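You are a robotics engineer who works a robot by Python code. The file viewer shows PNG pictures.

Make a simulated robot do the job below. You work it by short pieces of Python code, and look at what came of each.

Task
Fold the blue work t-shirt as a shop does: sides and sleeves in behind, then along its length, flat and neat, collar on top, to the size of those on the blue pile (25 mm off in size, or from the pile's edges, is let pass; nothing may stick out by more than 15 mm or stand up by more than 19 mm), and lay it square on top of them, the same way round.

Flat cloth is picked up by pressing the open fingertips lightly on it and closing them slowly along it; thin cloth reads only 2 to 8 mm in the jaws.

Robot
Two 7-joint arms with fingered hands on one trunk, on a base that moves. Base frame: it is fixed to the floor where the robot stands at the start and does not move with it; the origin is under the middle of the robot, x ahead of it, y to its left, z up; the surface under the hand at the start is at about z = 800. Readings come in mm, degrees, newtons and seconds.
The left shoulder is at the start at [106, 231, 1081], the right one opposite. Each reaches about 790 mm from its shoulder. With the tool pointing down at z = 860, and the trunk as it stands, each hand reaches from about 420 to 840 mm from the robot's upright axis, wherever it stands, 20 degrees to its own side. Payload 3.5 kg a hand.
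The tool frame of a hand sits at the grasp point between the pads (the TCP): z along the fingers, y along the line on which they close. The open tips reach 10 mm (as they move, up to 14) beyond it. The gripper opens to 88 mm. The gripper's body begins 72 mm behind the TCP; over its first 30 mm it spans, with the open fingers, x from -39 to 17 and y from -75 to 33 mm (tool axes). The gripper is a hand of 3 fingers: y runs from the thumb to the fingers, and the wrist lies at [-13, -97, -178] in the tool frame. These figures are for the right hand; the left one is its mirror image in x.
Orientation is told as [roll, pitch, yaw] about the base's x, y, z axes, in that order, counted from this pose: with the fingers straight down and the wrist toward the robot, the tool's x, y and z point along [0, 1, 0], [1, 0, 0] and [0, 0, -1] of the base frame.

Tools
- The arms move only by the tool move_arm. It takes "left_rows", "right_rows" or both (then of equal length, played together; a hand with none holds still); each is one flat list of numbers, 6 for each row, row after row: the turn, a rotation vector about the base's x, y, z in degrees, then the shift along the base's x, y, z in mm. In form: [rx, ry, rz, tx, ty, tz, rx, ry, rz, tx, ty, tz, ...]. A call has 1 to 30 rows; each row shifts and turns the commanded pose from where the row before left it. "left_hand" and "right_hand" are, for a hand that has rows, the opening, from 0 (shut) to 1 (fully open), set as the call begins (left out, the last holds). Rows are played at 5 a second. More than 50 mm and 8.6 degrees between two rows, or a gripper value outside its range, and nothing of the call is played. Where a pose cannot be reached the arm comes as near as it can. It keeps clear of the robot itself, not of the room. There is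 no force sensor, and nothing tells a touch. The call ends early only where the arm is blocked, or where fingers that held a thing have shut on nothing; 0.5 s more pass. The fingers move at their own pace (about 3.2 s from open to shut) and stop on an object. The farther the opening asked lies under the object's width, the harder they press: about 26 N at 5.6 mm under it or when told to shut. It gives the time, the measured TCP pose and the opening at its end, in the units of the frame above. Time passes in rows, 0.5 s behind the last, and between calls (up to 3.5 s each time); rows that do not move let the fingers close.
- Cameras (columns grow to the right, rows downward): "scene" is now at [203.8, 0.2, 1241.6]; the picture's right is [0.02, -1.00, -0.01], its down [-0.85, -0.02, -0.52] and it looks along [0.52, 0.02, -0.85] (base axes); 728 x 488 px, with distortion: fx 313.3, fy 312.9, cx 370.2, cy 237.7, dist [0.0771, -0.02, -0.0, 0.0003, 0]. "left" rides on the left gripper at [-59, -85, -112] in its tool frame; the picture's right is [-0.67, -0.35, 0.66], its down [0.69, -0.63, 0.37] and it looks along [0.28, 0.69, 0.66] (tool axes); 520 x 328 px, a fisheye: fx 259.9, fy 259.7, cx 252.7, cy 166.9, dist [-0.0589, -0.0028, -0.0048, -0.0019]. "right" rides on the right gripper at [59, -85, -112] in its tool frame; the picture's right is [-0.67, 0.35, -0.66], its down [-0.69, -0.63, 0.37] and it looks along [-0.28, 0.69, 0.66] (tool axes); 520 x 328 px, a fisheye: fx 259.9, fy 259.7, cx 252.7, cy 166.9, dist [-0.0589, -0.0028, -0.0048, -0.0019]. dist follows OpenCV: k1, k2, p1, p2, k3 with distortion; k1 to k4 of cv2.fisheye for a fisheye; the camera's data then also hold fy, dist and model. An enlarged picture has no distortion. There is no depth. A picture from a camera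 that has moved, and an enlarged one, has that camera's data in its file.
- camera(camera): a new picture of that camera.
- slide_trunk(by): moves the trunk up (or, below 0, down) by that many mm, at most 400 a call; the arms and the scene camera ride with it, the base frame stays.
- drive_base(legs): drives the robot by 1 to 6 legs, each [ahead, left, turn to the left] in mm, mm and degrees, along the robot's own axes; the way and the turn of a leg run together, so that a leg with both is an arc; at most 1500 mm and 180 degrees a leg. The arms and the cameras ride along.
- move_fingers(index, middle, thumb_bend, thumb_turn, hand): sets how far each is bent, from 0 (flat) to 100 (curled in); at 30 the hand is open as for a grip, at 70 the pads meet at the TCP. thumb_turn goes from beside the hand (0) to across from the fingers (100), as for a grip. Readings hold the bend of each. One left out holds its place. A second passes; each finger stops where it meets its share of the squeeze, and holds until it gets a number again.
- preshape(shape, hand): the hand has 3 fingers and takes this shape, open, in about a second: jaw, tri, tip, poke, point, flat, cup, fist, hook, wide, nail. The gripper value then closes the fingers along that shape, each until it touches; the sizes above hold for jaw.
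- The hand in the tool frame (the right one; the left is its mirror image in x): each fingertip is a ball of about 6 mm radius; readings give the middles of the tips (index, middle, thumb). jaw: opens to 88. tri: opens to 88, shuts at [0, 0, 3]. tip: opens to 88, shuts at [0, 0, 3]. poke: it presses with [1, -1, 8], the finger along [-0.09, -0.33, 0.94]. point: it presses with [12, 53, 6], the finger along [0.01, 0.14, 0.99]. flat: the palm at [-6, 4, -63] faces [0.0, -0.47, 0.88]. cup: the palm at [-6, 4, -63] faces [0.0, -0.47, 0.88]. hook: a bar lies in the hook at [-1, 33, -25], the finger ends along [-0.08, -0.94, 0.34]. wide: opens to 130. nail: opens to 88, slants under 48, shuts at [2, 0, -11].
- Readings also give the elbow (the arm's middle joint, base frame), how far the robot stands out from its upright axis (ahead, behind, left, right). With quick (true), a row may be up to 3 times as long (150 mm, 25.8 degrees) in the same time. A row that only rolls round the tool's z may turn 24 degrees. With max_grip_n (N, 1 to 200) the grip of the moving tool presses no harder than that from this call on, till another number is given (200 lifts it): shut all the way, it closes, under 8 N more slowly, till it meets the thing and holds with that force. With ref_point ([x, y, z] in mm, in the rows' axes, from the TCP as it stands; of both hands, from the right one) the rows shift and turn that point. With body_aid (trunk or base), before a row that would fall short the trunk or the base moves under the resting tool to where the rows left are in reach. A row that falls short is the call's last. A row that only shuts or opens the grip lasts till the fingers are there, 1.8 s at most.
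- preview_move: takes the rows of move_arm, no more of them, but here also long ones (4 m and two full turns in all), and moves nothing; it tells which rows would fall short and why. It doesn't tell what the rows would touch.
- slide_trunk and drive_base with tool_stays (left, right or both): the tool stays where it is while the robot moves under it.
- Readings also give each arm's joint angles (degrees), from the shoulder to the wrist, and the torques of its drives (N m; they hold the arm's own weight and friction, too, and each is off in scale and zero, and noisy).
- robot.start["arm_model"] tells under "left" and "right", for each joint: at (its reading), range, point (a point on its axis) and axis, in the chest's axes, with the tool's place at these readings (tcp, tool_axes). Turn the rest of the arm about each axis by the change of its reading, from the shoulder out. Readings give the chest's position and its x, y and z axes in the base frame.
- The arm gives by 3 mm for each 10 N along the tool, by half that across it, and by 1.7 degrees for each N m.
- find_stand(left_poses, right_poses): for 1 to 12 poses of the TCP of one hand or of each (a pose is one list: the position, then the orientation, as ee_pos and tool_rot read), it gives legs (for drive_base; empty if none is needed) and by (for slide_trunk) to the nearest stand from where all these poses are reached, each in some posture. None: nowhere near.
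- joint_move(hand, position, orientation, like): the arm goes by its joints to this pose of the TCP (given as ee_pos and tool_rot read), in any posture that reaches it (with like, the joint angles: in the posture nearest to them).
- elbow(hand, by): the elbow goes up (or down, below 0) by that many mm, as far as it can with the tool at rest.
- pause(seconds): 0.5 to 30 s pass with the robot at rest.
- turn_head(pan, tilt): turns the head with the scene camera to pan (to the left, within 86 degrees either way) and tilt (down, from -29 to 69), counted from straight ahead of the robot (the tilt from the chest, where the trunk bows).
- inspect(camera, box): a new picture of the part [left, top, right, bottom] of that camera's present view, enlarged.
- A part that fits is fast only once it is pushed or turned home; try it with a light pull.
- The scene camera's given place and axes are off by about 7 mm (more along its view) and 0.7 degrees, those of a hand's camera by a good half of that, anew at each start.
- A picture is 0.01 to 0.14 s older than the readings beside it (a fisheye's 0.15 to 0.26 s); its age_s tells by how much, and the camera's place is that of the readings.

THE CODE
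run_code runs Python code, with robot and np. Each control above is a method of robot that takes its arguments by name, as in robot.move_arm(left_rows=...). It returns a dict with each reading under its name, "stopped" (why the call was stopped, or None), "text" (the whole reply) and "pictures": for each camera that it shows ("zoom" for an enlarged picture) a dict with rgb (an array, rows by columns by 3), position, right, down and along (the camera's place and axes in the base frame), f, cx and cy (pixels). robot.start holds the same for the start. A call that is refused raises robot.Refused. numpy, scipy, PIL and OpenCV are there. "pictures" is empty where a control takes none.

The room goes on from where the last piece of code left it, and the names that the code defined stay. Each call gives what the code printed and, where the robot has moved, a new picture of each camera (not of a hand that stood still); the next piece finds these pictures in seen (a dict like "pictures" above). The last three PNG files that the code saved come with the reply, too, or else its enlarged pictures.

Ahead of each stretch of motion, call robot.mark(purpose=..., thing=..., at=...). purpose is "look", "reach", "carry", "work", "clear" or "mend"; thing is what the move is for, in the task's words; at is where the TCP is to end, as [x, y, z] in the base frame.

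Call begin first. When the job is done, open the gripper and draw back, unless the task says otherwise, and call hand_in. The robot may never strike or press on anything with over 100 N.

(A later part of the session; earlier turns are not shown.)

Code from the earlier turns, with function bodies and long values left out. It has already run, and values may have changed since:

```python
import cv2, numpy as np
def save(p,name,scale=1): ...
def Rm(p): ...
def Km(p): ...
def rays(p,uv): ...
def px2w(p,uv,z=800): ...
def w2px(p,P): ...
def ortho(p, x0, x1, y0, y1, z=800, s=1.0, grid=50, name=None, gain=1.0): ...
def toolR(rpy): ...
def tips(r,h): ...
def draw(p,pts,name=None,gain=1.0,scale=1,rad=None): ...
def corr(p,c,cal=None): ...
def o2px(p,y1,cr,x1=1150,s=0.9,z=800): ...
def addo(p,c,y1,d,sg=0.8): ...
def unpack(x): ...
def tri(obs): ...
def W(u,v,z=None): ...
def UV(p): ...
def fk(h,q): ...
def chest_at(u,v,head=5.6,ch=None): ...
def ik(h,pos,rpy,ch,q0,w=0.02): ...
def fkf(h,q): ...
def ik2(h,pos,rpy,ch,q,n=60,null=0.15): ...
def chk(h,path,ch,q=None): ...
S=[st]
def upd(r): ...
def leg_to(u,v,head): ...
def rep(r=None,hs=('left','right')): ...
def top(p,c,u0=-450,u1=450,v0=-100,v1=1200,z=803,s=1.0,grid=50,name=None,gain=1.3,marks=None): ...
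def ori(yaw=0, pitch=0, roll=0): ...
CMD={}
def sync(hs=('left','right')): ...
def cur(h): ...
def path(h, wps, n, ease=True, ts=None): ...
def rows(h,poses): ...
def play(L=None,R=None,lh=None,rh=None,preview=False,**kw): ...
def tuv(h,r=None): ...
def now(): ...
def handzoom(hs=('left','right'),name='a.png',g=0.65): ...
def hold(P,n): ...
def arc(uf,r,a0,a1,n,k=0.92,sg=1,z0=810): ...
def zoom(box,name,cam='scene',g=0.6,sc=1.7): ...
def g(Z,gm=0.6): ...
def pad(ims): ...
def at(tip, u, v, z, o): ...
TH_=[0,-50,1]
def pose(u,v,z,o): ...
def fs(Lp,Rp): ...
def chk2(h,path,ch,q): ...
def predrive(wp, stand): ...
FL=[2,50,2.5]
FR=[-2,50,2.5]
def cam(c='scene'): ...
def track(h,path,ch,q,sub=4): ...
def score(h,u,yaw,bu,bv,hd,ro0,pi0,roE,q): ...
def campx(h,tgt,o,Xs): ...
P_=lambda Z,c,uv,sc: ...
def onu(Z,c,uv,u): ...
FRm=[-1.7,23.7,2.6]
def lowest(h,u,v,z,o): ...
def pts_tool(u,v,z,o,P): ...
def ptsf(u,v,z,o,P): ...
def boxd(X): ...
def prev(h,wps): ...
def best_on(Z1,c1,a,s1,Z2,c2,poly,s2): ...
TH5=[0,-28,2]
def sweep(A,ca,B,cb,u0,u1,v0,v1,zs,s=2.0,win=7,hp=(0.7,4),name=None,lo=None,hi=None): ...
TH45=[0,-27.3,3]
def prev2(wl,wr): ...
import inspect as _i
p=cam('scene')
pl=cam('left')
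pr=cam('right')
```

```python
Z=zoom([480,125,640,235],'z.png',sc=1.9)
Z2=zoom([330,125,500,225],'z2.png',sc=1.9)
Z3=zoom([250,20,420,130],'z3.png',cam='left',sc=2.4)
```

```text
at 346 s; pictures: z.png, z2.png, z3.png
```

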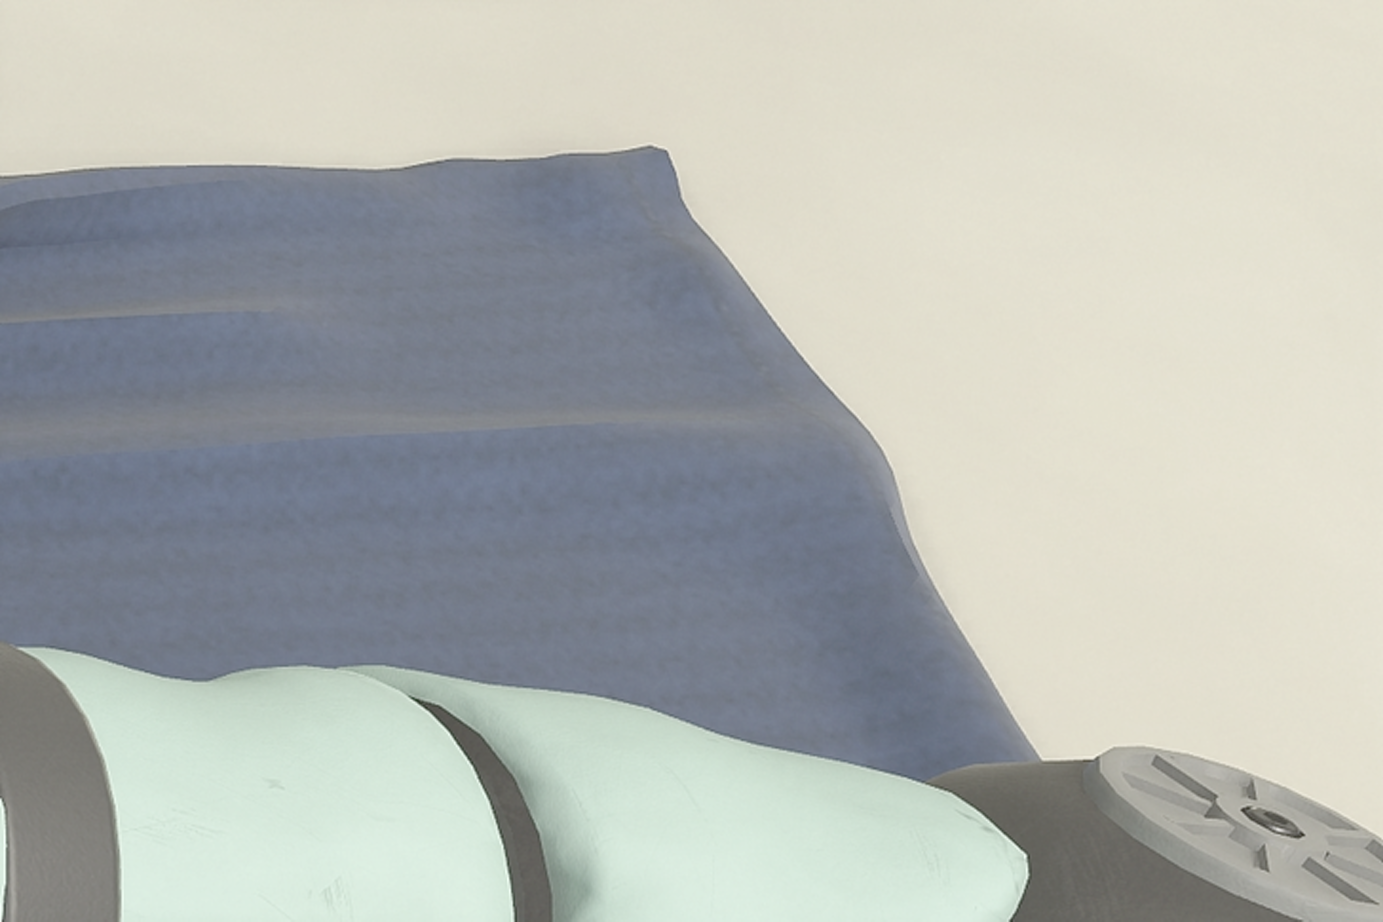

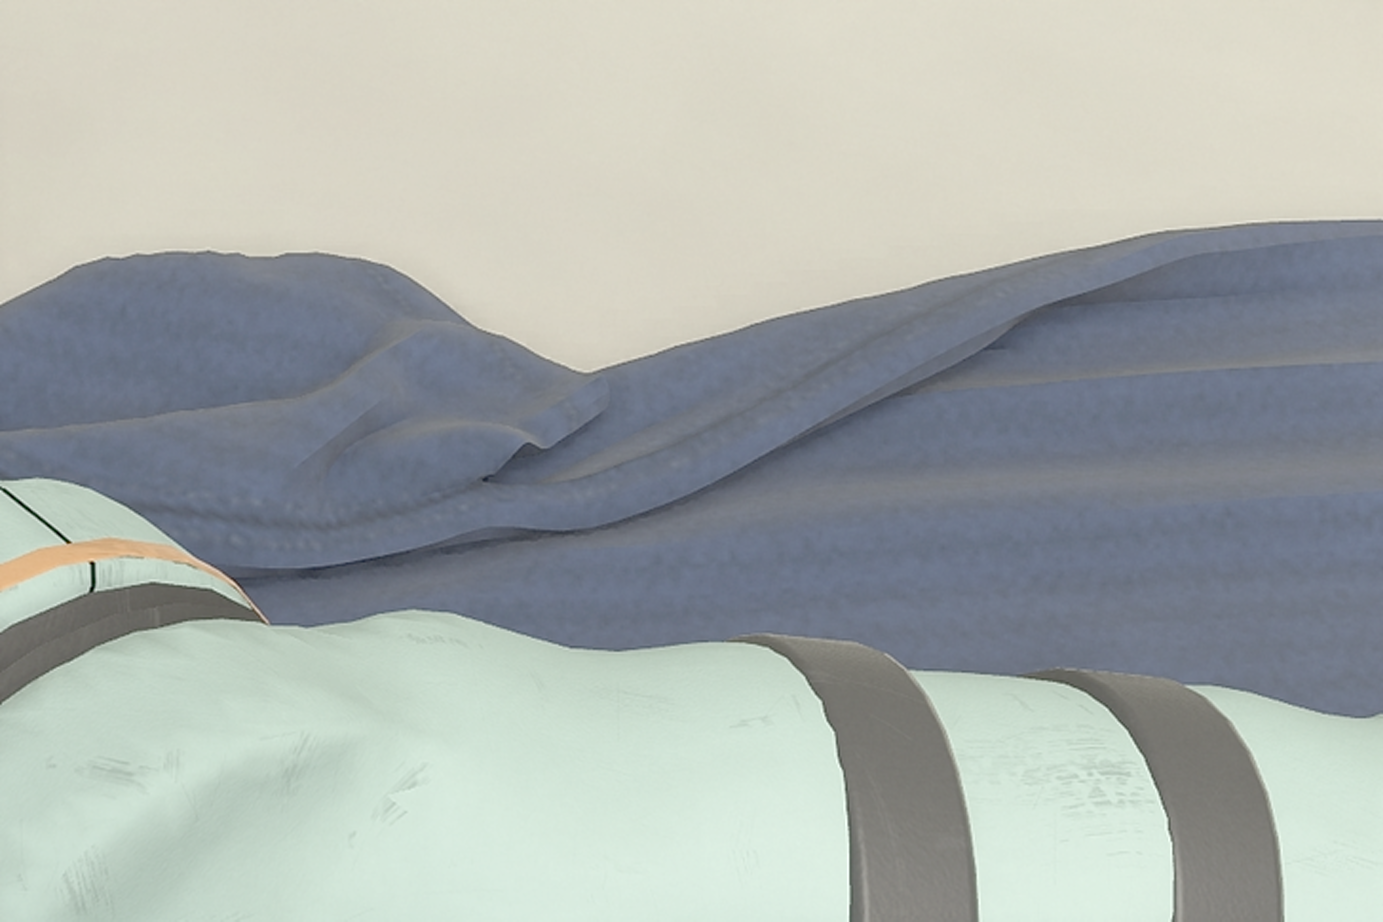

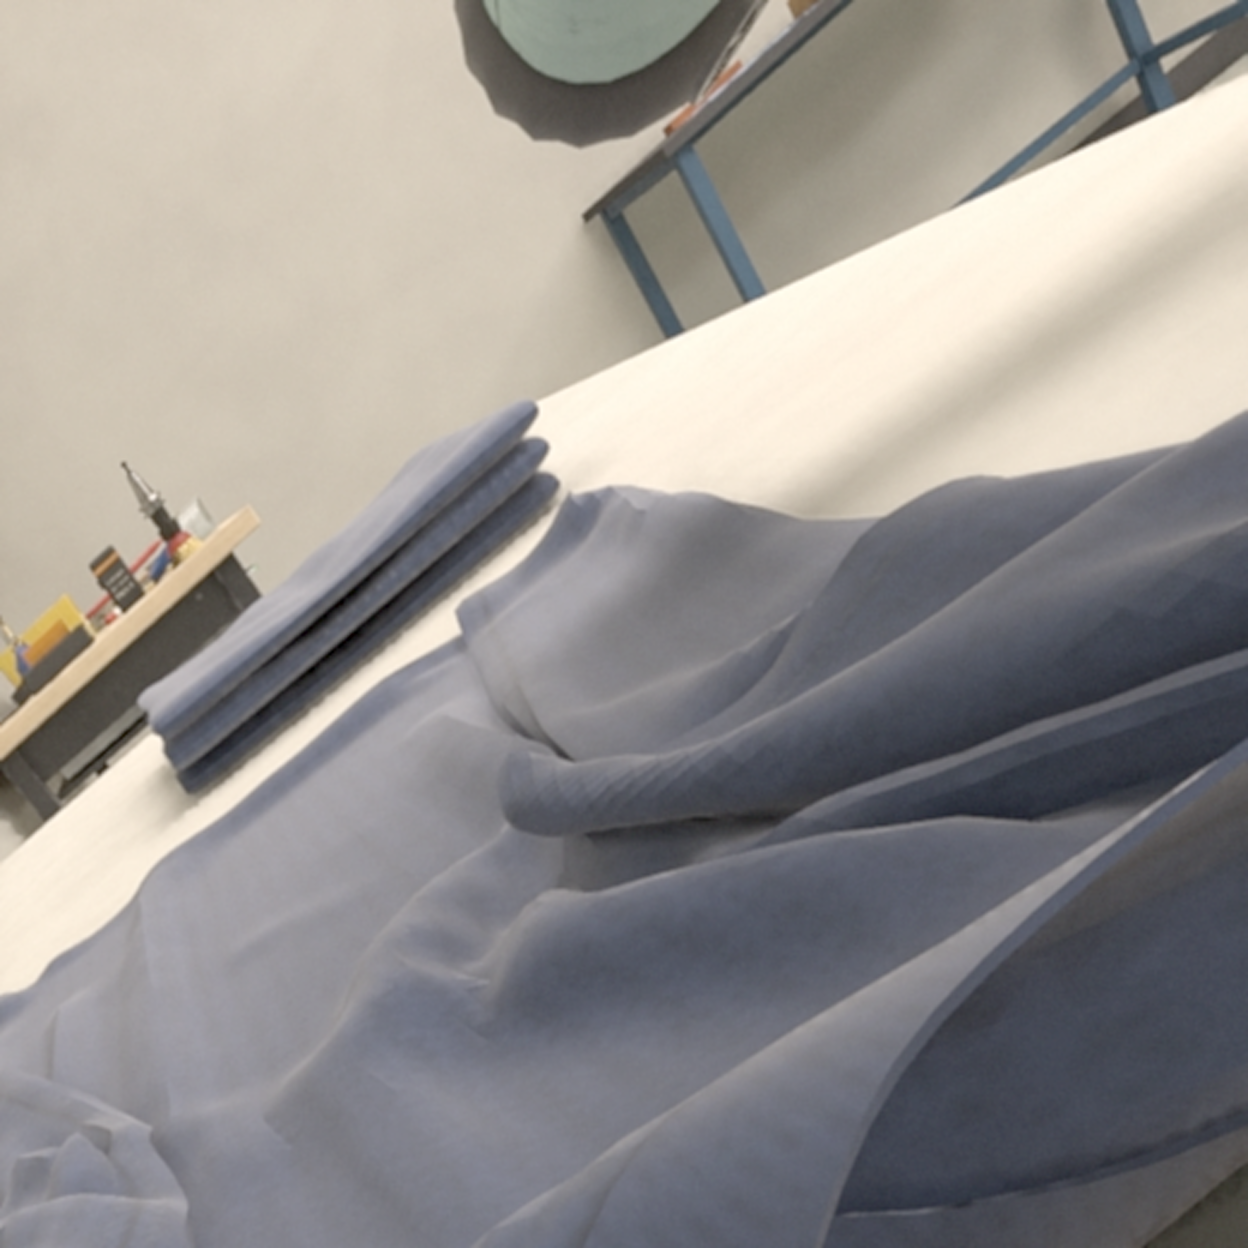

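```python
r=S[0]
print([k for k in r.keys()])
for k in r:
    if 'elbow' in k or 'stand' in k or 'reach' in k: print(k,r[k])
print('start uv',UV(np.array([0,0,0.])))
print('elbows',UV(np.array(r['left_elbow'])),UV(np.array(r['right_elbow'])))
top(cam('scene'),'scene',-500,500,-900,100,z=801,s=1.0,name='t.png')
```

```text
['stopped', 'text', 'clock', 'left_ee_pos', 'left_tool_rot', 'left_gripper_width', 'left_shape', 'left_bend', 'left_fingertips', 'left_joint angles', 'left_joint torques', 'left_elbow', 'right_ee_pos', 'right_tool_rot', 'right_gripper_width', 'right_shape', 'right_bend', 'right_fingertips', 'right_joint angles', 'right_joint torques', 'right_elbow', "left joints allow a turn about the tool's z of", "right joints allow a turn about the tool's z of", 'trunk travel left (down, up)', 'robot x, y, heading', 'stands out', 'chest position', 'chest axes', 'head pan, tilt', 'pictures']
left_elbow [401.0, 277.0, 963.0]
right_elbow [458.0, -359.0, 968.0]
stands out [690.0, 260.0, 450.0, 320.0]
start uv [-639.3    7.7]
elbows [-213.2 -228.9] [-218.5  409.6]
at 346 s; pictures: t.png
```

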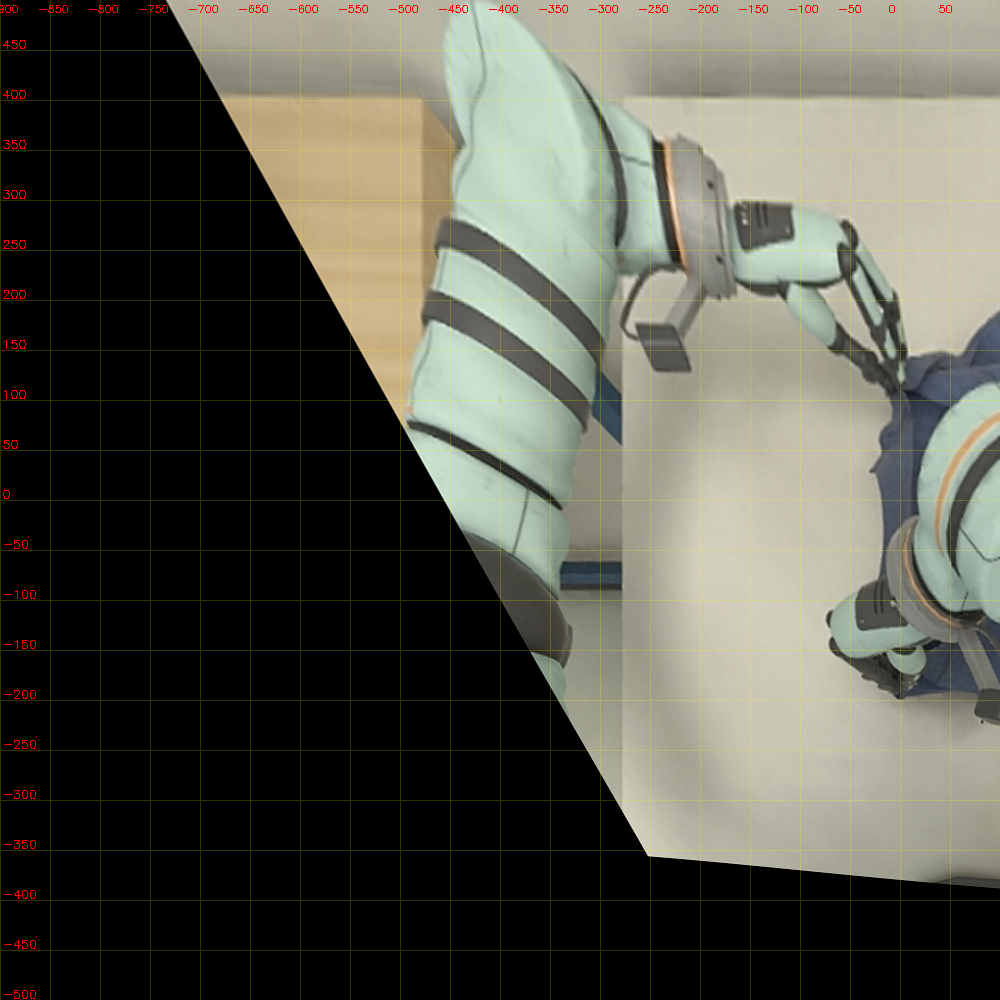

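```python
robot.mark(purpose='mend',thing='blue work t-shirt: draw it on so the turned-under hem rolls out',at=W(-72,-92,858).tolist())
r=upd(robot.drive_base(legs=[leg_to(-590,23,1.8)])); sync(); rep()
p=cam('scene'); top(p,'scene',-420,420,-280,800,z=805,s=1.3,name='t.png')
Z=zoom([480,125,640,235],'z.png',sc=1.9)
```

```text
t 348.1 stopped None base [-590.    21.6] 1.5 chest 1064.2
  left [ 62.6 -92.7] 857.9 [-8.9, -26.9, -73.4] w 0.0 q [69.0, 44.8, -34.5, 56.1, 146.0, -85.5, -41.9] tq [14.08, 6.59, 5.41, 2.15, 0.65, 0.39, 0.08]
  right [-205.4  -89.4] 858.1 [0.3, -5.0, 90.7] w 0.0 q [81.4, 24.5, -61.3, 111.0, 88.0, -73.7, 29.7] tq [12.05, 2.25, 4.16, 1.58, 0.04, 0.49, 0.03]
at 349 s; pictures: scene, right, left, t.png, z.png
```

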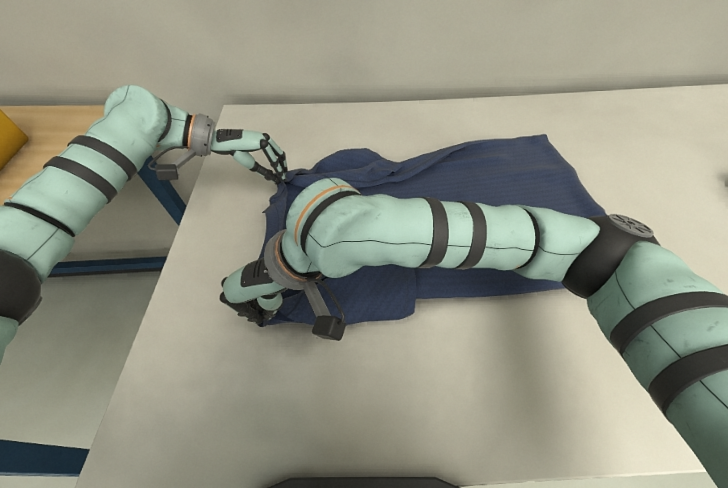

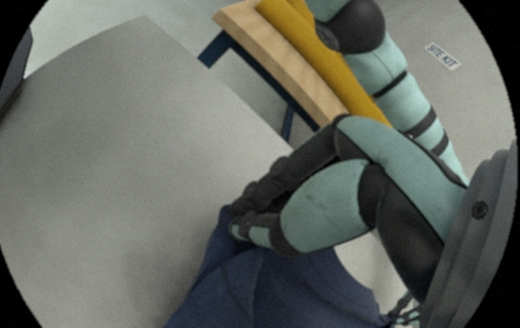

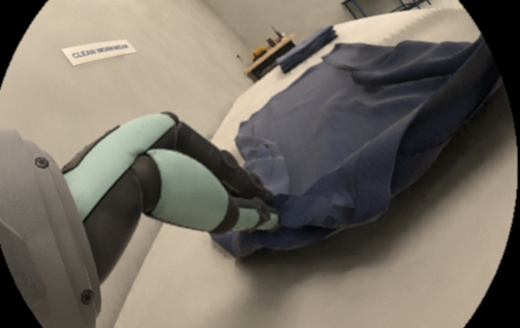

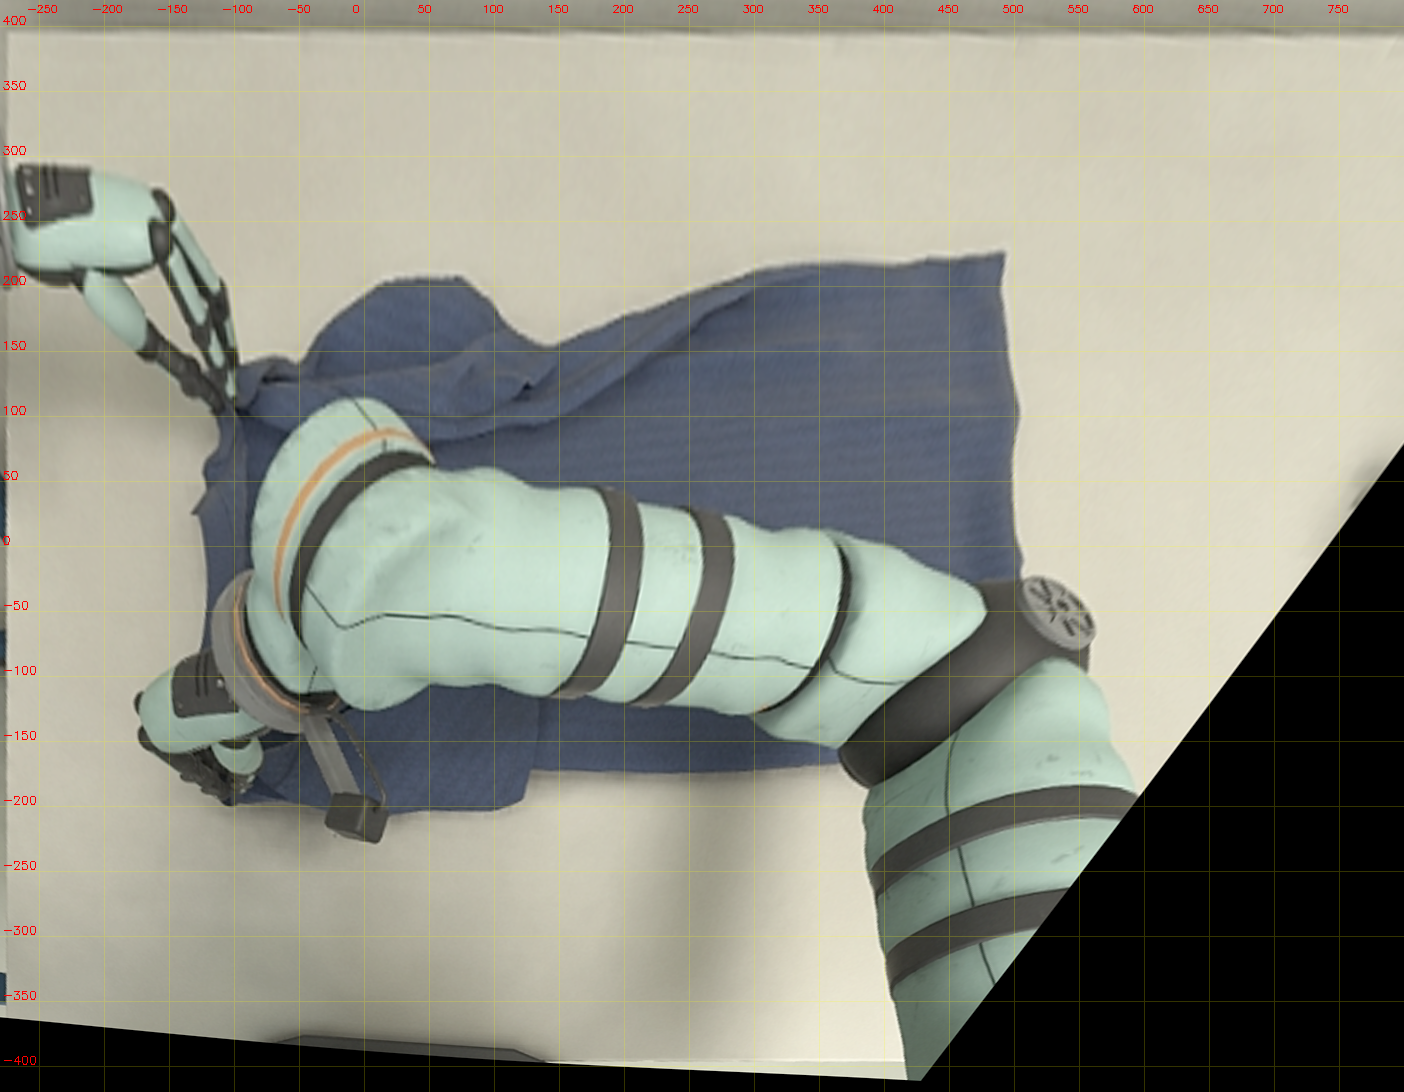

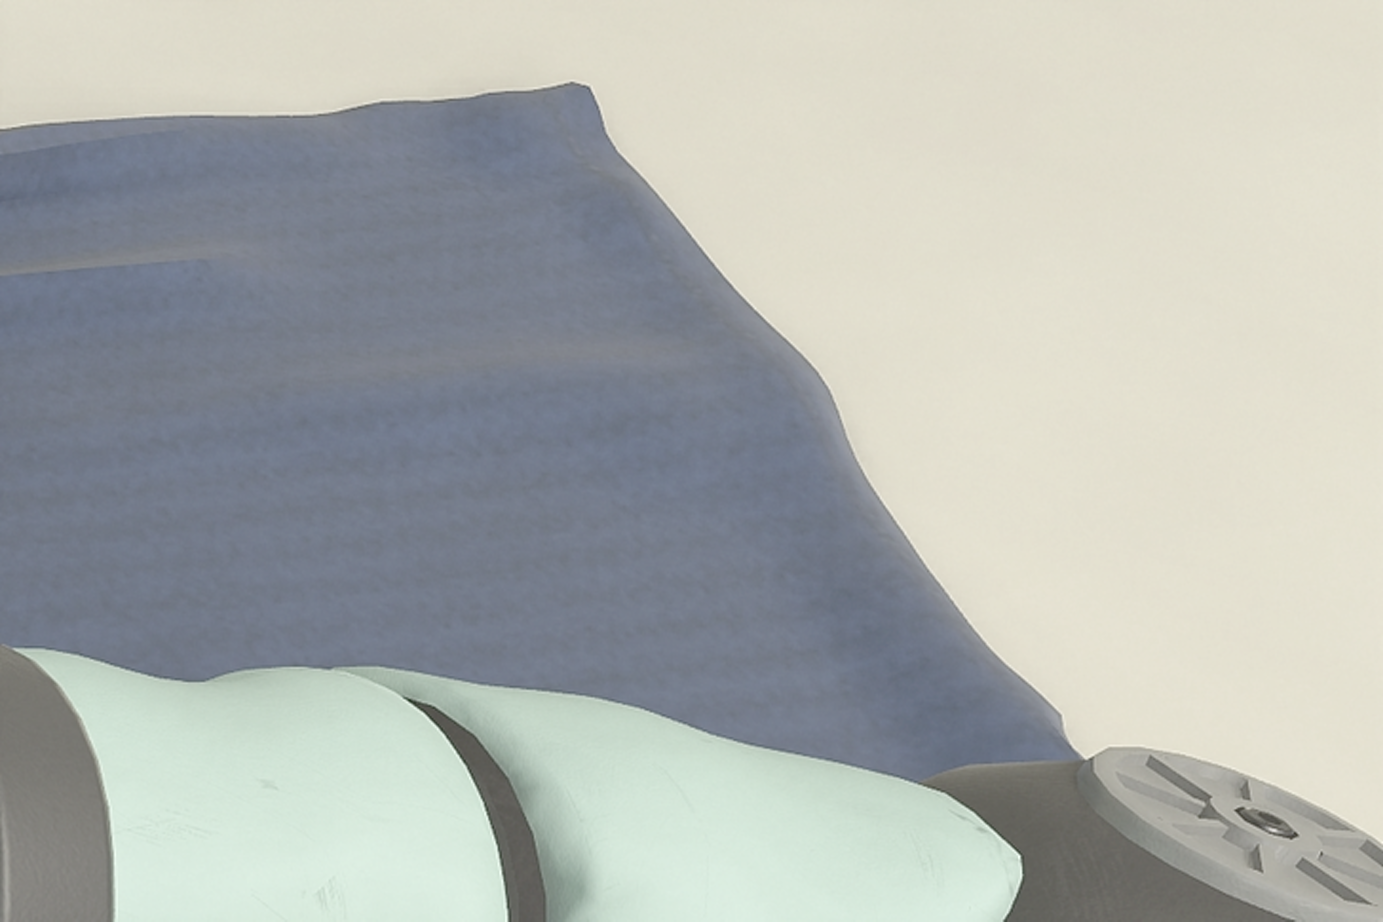

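```python
rep()
names=[k for k,v in globals().items() if isinstance(v,dict) and 'rgb' in v]
for k in names:
    v=globals()[k]; print(k,np.shape(v['rgb']),UV(np.array(v['position'])).round(0),round(v['position'][2]),round(v['f']))
p0=robot.start['pictures']['scene']
top(p0,'scene',-420,420,-280,900,z=803,s=1.2,name='t0.png')
import os; print(sorted(os.listdir('.')))
```

```text
t 348.1 stopped None base [-590.    21.6] 1.5 chest 1064.2
  left [ 62.6 -92.7] 857.9 [-8.9, -26.9, -73.4] w 0.0 q [69.0, 44.8, -34.5, 56.1, 146.0, -85.5, -41.9] tq [14.08, 6.59, 5.41, 2.15, 0.65, 0.39, 0.08]
  right [-205.4  -89.4] 858.1 [0.3, -5.0, 90.7] w 0.0 q [81.4, 24.5, -61.3, 111.0, 88.0, -73.7, 29.7] tq [12.05, 2.25, 4.16, 1.58, 0.04, 0.49, 0.03]
v (328, 520, 3) [-240.  756.] 1001 260
p (488, 728, 3) [-377.   35.] 1249 313
P1 (488, 728, 3) [-459.   94.] 1261 313
Z1 (485, 728, 3) [-459.   94.] 1261 1405
Zc (485, 728, 3) [-459.   94.] 1261 1313
Zp (485, 728, 3) [-459.   94.] 1261 2570
Zr (520, 520, 3) [-345.  364.] 1193 552
R0 (328, 520, 3) [-345.  364.] 1193 260
L0 (328, 520, 3) [-177.  160.] 1226 260
Zs (485, 728, 3) [-459.   94.] 1261 1949
Zrh (520, 520, 3) [-345.  364.] 1193 594
Zlh (520, 520, 3) [-177.  160.] 1226 605
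Z (485, 728, 3) [-377.   34.] 1249 1404
P (488, 728, 3) [-351.  463.] 1250 313
P2 (488, 728, 3) [-588.  484.] 1250 313
R2 (328, 520, 3) [-468.  807.] 1193 260
Zp2 (485, 728, 3) [-588.  484.] 1250 1003
Zp3 (485, 728, 3) [-588.  484.] 1250 1925
L3 (328, 520, 3) [-440.  221.] 959 260
R3 (328, 520, 3) [-329.  696.] 958 260
Ps (488, 728, 3) [-345.  278.] 1250 313
Ls (328, 520, 3) [-274.  371.] 1324 260
Rs (328, 520, 3) [ 24. 443.] 1011 260
Za (485, 728, 3) [-310. 1022.] 1251 594
Zb (485, 728, 3) [-350.  464.] 1250 1910
Zl (520, 520, 3) [-240.  756.] 1001 650
Zr_ (520, 520, 3) [-124.  570.] 1288 121
Zs_ (485, 728, 3) [-352.   71.] 1250 988
Ps2 (488, 728, 3) [-344.  278.] 1250 313
P5 (488, 728, 3) [-308. 1024.] 1250 313
Zp5 (485, 728, 3) [-308. 1024.] 1250 687
pl (328, 520, 3) [  -3. -108.] 927 260
Pa (488, 728, 3) [-310. 1022.] 1251 313
Ra (328, 520, 3) [-108. 1224.] 1076 260
La (328, 520, 3) [-239.  749.] 1079 260
ZR (520, 520, 3) [-108. 1224.] 1076 852
ZS (485, 728, 3) [-310. 1022.] 1251 1524
ZR2 (520, 520, 3) [-108. 1224.] 1076 645
ZR3 (520, 520, 3) [-108. 1224.] 1076 1940
Rb (328, 520, 3) [ 125. 1248.] 984 260
ZRb (520, 520, 3) [ 125. 1248.] 984 381
ZRc (520, 520, 3) [ 125. 1248.] 984 935
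ZRd (520, 520, 3) [ 125. 1248.] 984 1149
ZA (520, 520, 3) [ 128. 1184.] 956 621
ZB (520, 520, 3) [ 128. 1184.] 956 1366
ZC (485, 728, 3) [-308. 1022.] 1250 3048
Rc (328, 520, 3) [ 121. 1297.] 878 260
Lc (328, 520, 3) [-182. 1014.] 1076 260
q_ (520, 520, 3) [ 117. 1293.] 875 846
Pb (488, 728, 3) [-308. 1023.] 1251 313
Zb1 (485, 728, 3) [-308. 1021.] 1249 619
ZA2 (520, 520, 3) [ 141. 1247.] 868 687
Zq (520, 520, 3) [ 141. 1247.] 868 496
Rd (328, 520, 3) [ -59. 1069.] 1059 260
ZC2 (485, 728, 3) [-309. 1022.] 1250 898
ZD (520, 520, 3) [  46. 1200.] 942 859
ZE (520, 520, 3) [  46. 1200.] 942 218
ZD2 (520, 520, 3) [  25. 1223.] 942 440
ZF (520, 520, 3) [  25. 1222.] 942 743
ZG (485, 728, 3) [-308. 1023.] 1250 2540
Ld (328, 520, 3) [-251.  800.] 1104 260
Pc (488, 728, 3) [-309. 1022.] 1250 313
Zc1 (485, 728, 3) [-308. 1022.] 1249 1350
ZR4 (520, 520, 3) [ -59. 1069.] 1059 336
Zs4 (485, 728, 3) [-308. 1022.] 1249 1602
Zr4 (520, 520, 3) [ -59. 1069.] 1059 221
ZR5 (520, 520, 3) [-19. 962.] 988 576
Zc2 (485, 728, 3) [-308. 1021.] 1249 1695
Pd (488, 728, 3) [-308. 1021.] 1249 313
ZL (520, 520, 3) [-251.  800.] 1104 347
Pe (488, 728, 3) [-377.  139.] 1249 313
Re (328, 520, 3) [-273.  105.] 962 260
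Le (328, 520, 3) [  -3. -108.] 927 260
Zn1 (485, 728, 3) [-344.  913.] 1250 1393
Zn2 (520, 520, 3) [-272. 1122.] 1036 514
Zn3 (520, 520, 3) [-191.  764.] 1159 750
Z1_ (520, 520, 3) [-48.  88.] 1156 252
Z2_ (485, 728, 3) [-341.  458.] 1249 640
Z3_ (520, 520, 3) [-284.  616.] 1138 315
pr (328, 520, 3) [-273.  105.] 962 260
Z2 (485, 728, 3) [-377.  139.] 1249 1355
Z3 (520, 520, 3) [  -3. -108.] 927 536
['.link', '.mark', '.new', '.shown', 'a.png', 'b.png', 'c.png', 'now.json', 'o0.png', 'o1.png', 'pics', 'printed.txt', 's.png', 't.png', 't0.png', 'z.png', 'z1.png', 'z2.png', 'z3.png']
at 349 s; pictures: t0.png
```

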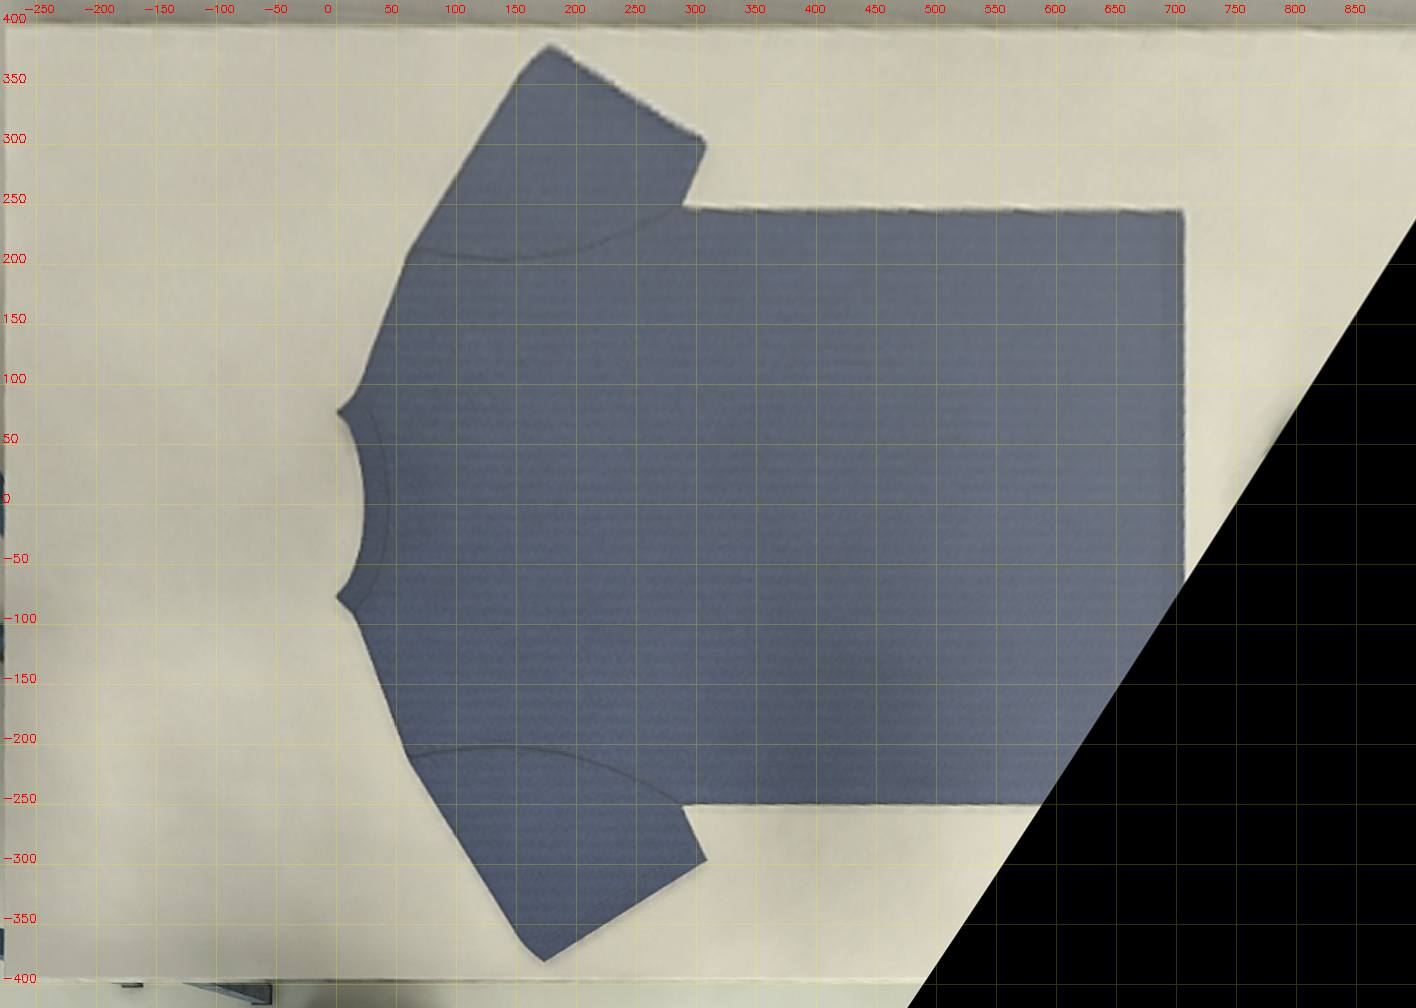

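```python
Za=zoom([200,150,400,290],'z1.png',cam='left',sc=2.0)
Zb=zoom([150,170,400,328],'z2.png',cam='right',sc=2.0)
Zc=zoom([215,140,345,335],'z3.png',sc=2.2)
print(tuv('left'),tips(S[0],'left')[:,2]); print(tuv('right'),tips(S[0],'right')[:,2])
```

```text
[[ 57.4 -86. ]
 [ 71.6 -88.6]
 [ 59.3 -97.8]] [857.1 853.6 850.5]
[[-210.4  -93.1]
 [-196.8  -89. ]
 [-205.9  -81.5]] [854.7 854.3 854.3]
at 349 s; pictures: z1.png, z2.png, z3.png
```

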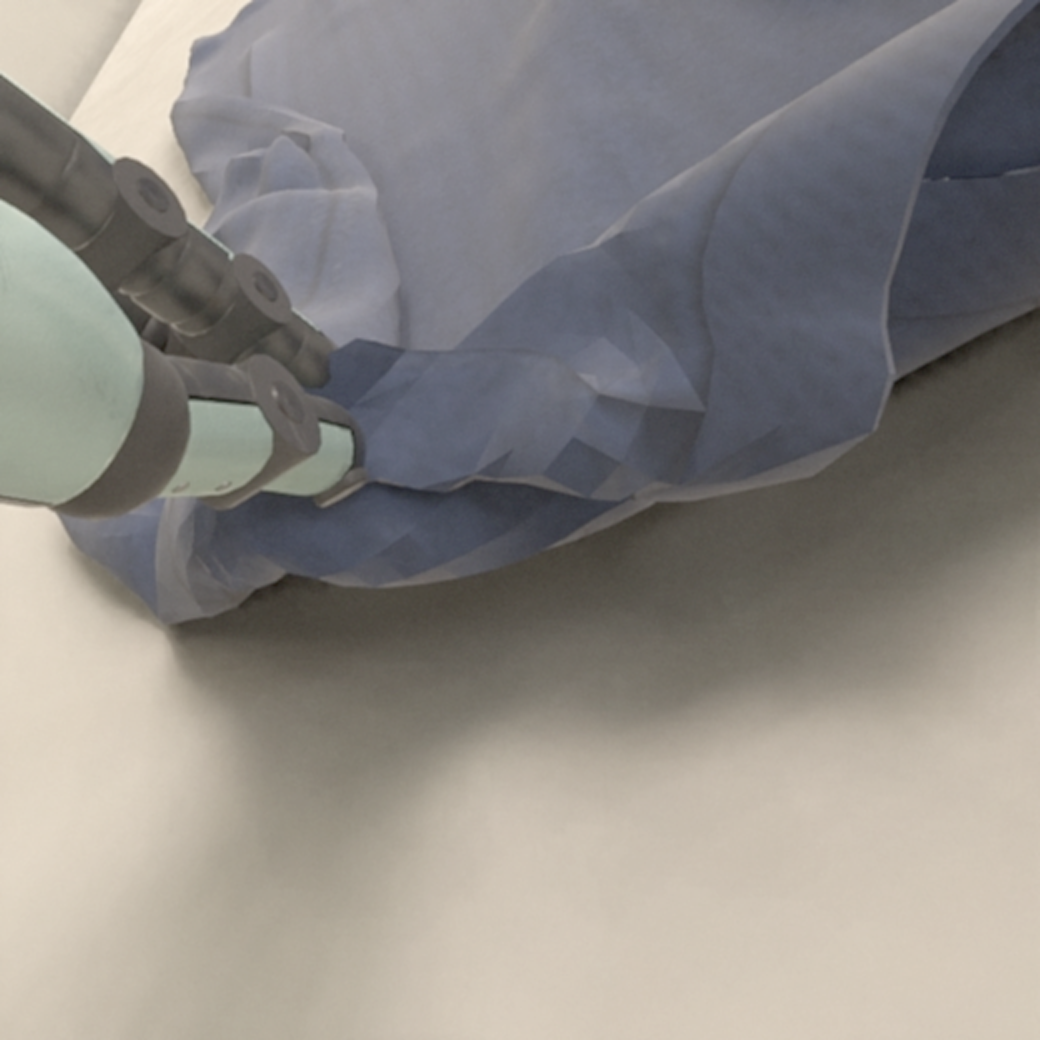

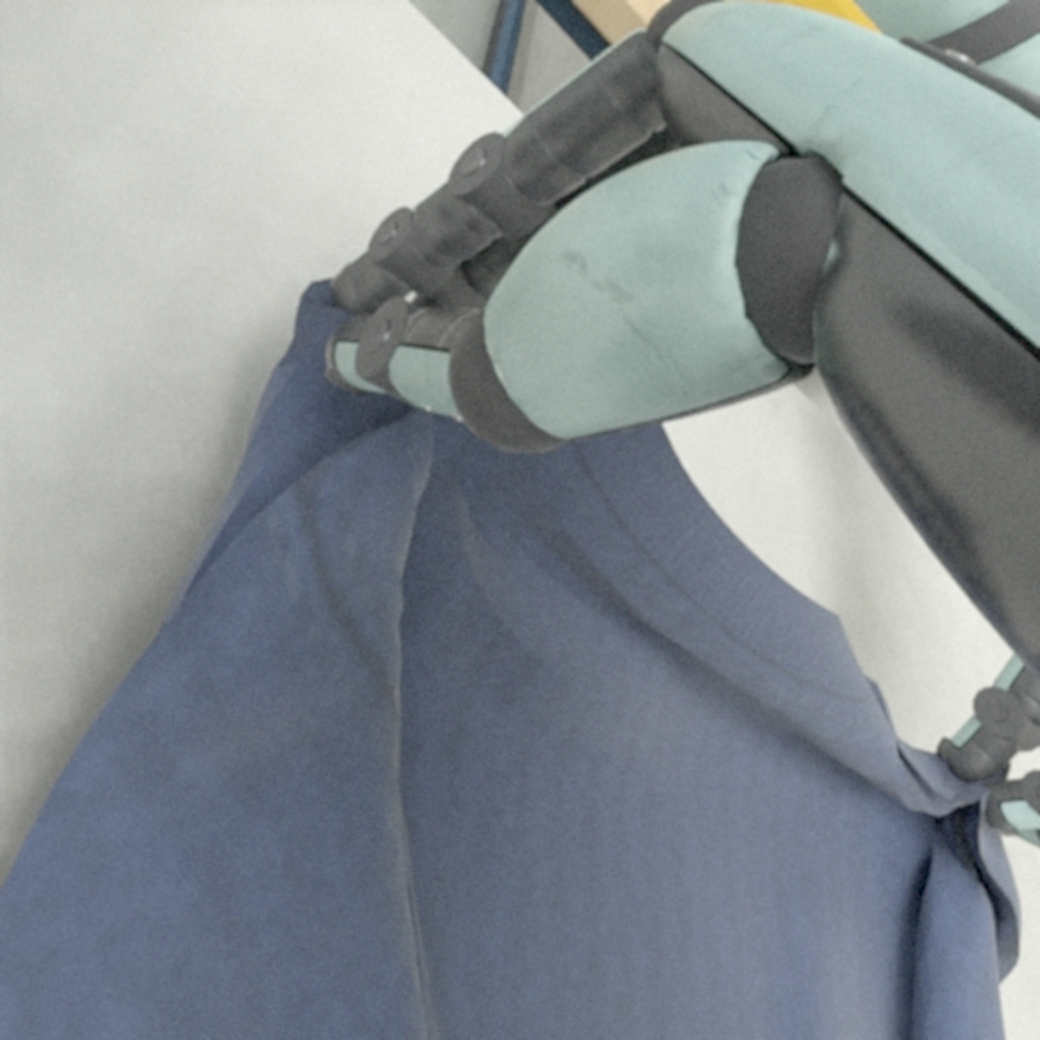

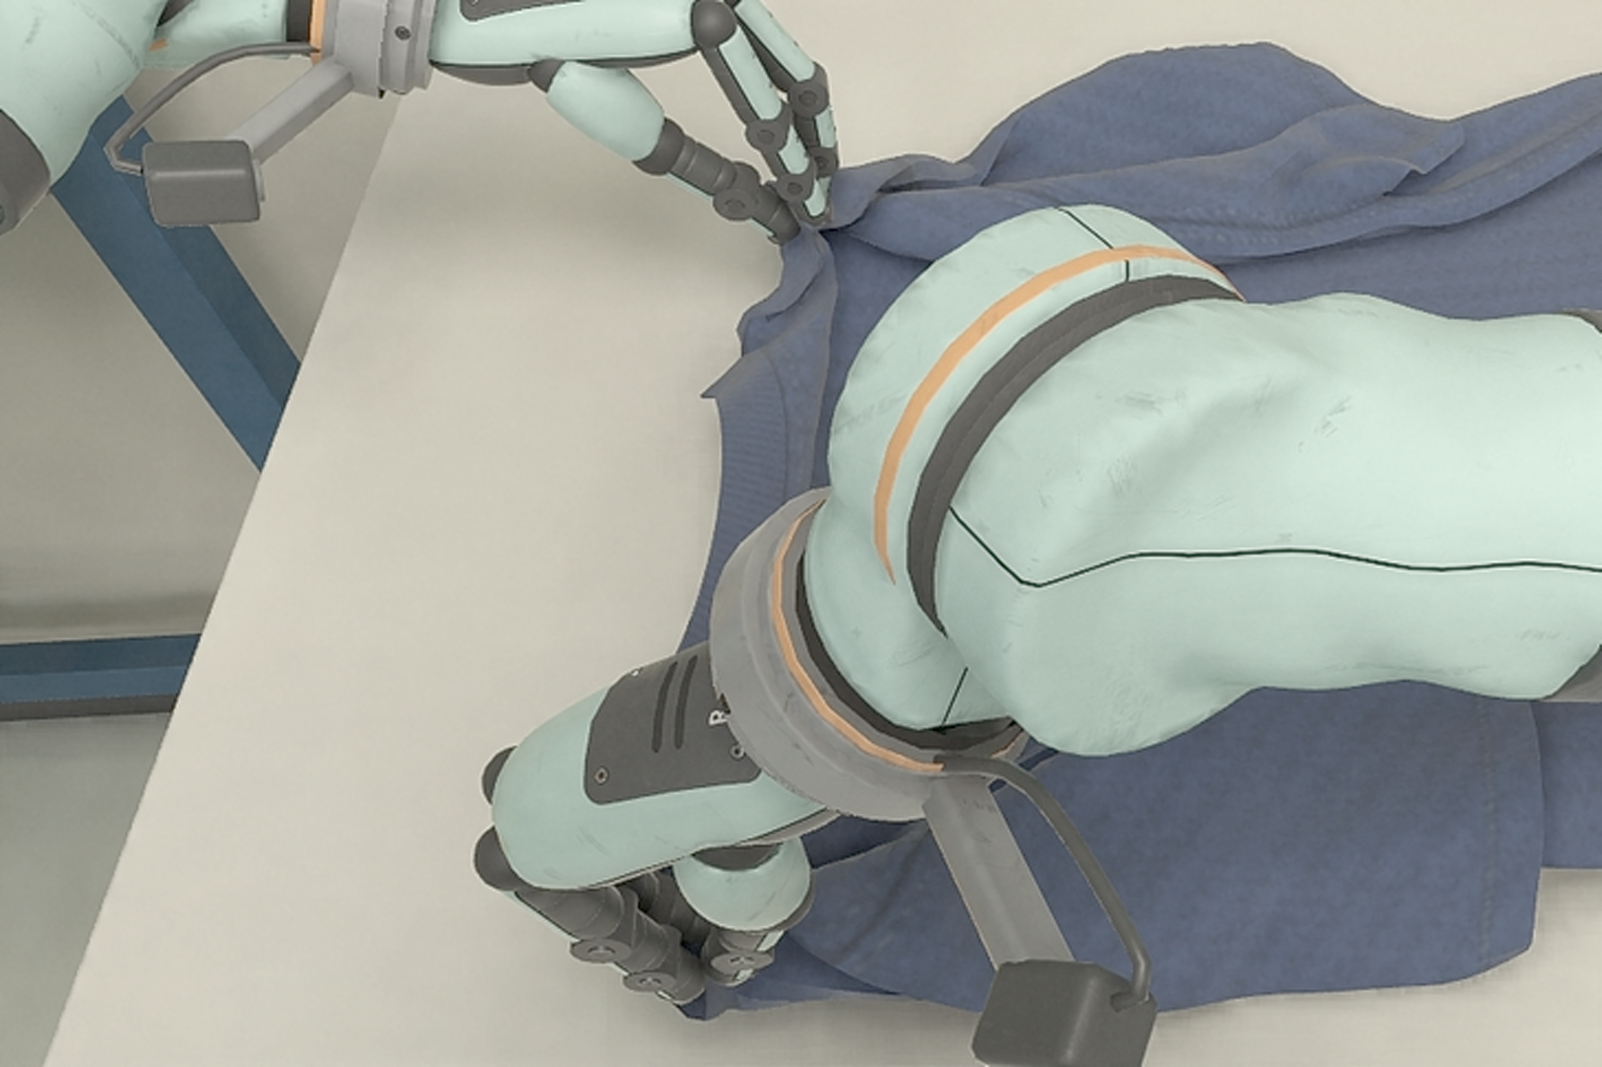

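```python
robot.mark(purpose='carry',thing='blue work t-shirt: lay the shoulders on the table',at=W(-72,-85,818).tolist())
oL=CMD['left'][1]; oR=CMD['right'][1]
L=path('left',[(63,-86,822,None)],6); R=path('right',[(-206,-83,815,None)],6)
r=play(L,R)
robot.mark(purpose='clear',thing='blue work t-shirt: shoulders',at=W(-72,-95,890).tolist())
L=[CMD['left']]*4+path('left',[(63,-98,840,None),(63,-112,895,None)],5)
R=[CMD['right']]*4+path('right',[(-206,-84,840,None),(-206,-84,895,None)],5)
r=play(L,R,lh=0.32,rh=0.32)
Zc=zoom([215,120,455,345],'z3.png',sc=2.0)
```

```text
t 350.3 stopped None base [-590.    21.7] 1.5 chest 1064.3
  left [ 62.5 -86.2] 823.1 [-8.9, -26.9, -73.4] w 0.0 q [67.3, 41.4, -34.2, 52.4, 144.2, -84.8, -46.2] tq [13.24, 6.07, 4.12, 2.04, 0.28, 0.06, 0.04]
  right [-206.   -83.2] 815.5 [0.3, -5.0, 90.6] w 0.0 q [75.8, 24.5, -63.7, 110.1, 82.6, -70.5, 25.7] tq [11.05, 1.42, 3.51, 1.72, 0.09, 0.24, 0.02]
   left meas-cmd [-0.5  0.2  1.1] tips [[-6.3, 5.5, 3.4], [8.9, 3.2, 5.1], [-1.7, -8.4, 4.4]]
   right meas-cmd [0.  0.2 0.5] tips [[5.3, 3.0, 3.7], [-8.6, 0.0, 3.8], [-0.2, -8.2, 3.1]]
t 353.3 stopped None base [-590.    21.7] 1.5 chest 1063.9
  left [  63.2 -112.6] 895.5 [-8.8, -26.9, -73.4] w 26.3 q [70.0, 47.0, -29.9, 57.4, 146.3, -91.1, -36.0] tq [13.99, 6.48, 5.01, 1.99, 0.72, 0.28, 0.1]
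  right [-206.1  -84.2] 895.5 [0.3, -5.0, 90.7] w 28.6 q [86.5, 26.8, -59.4, 112.7, 93.5, -75.1, 32.4] tq [12.58, 3.69, 4.29, 1.04, 0.02, 0.34, 0.02]
   left meas-cmd [0.1 0.6 0.5] tips [[-4.7, 20.0, 3.3], [8.8, 19.5, 3.9], [-0.2, -20.9, 2.3]]
   right meas-cmd [-0.1  0.2  0.5] tips [[4.3, 20.3, 4.0], [-9.4, 19.7, 2.4], [0.4, -21.0, 2.8]]
at 353 s; pictures: scene, right, left, z3.png
```

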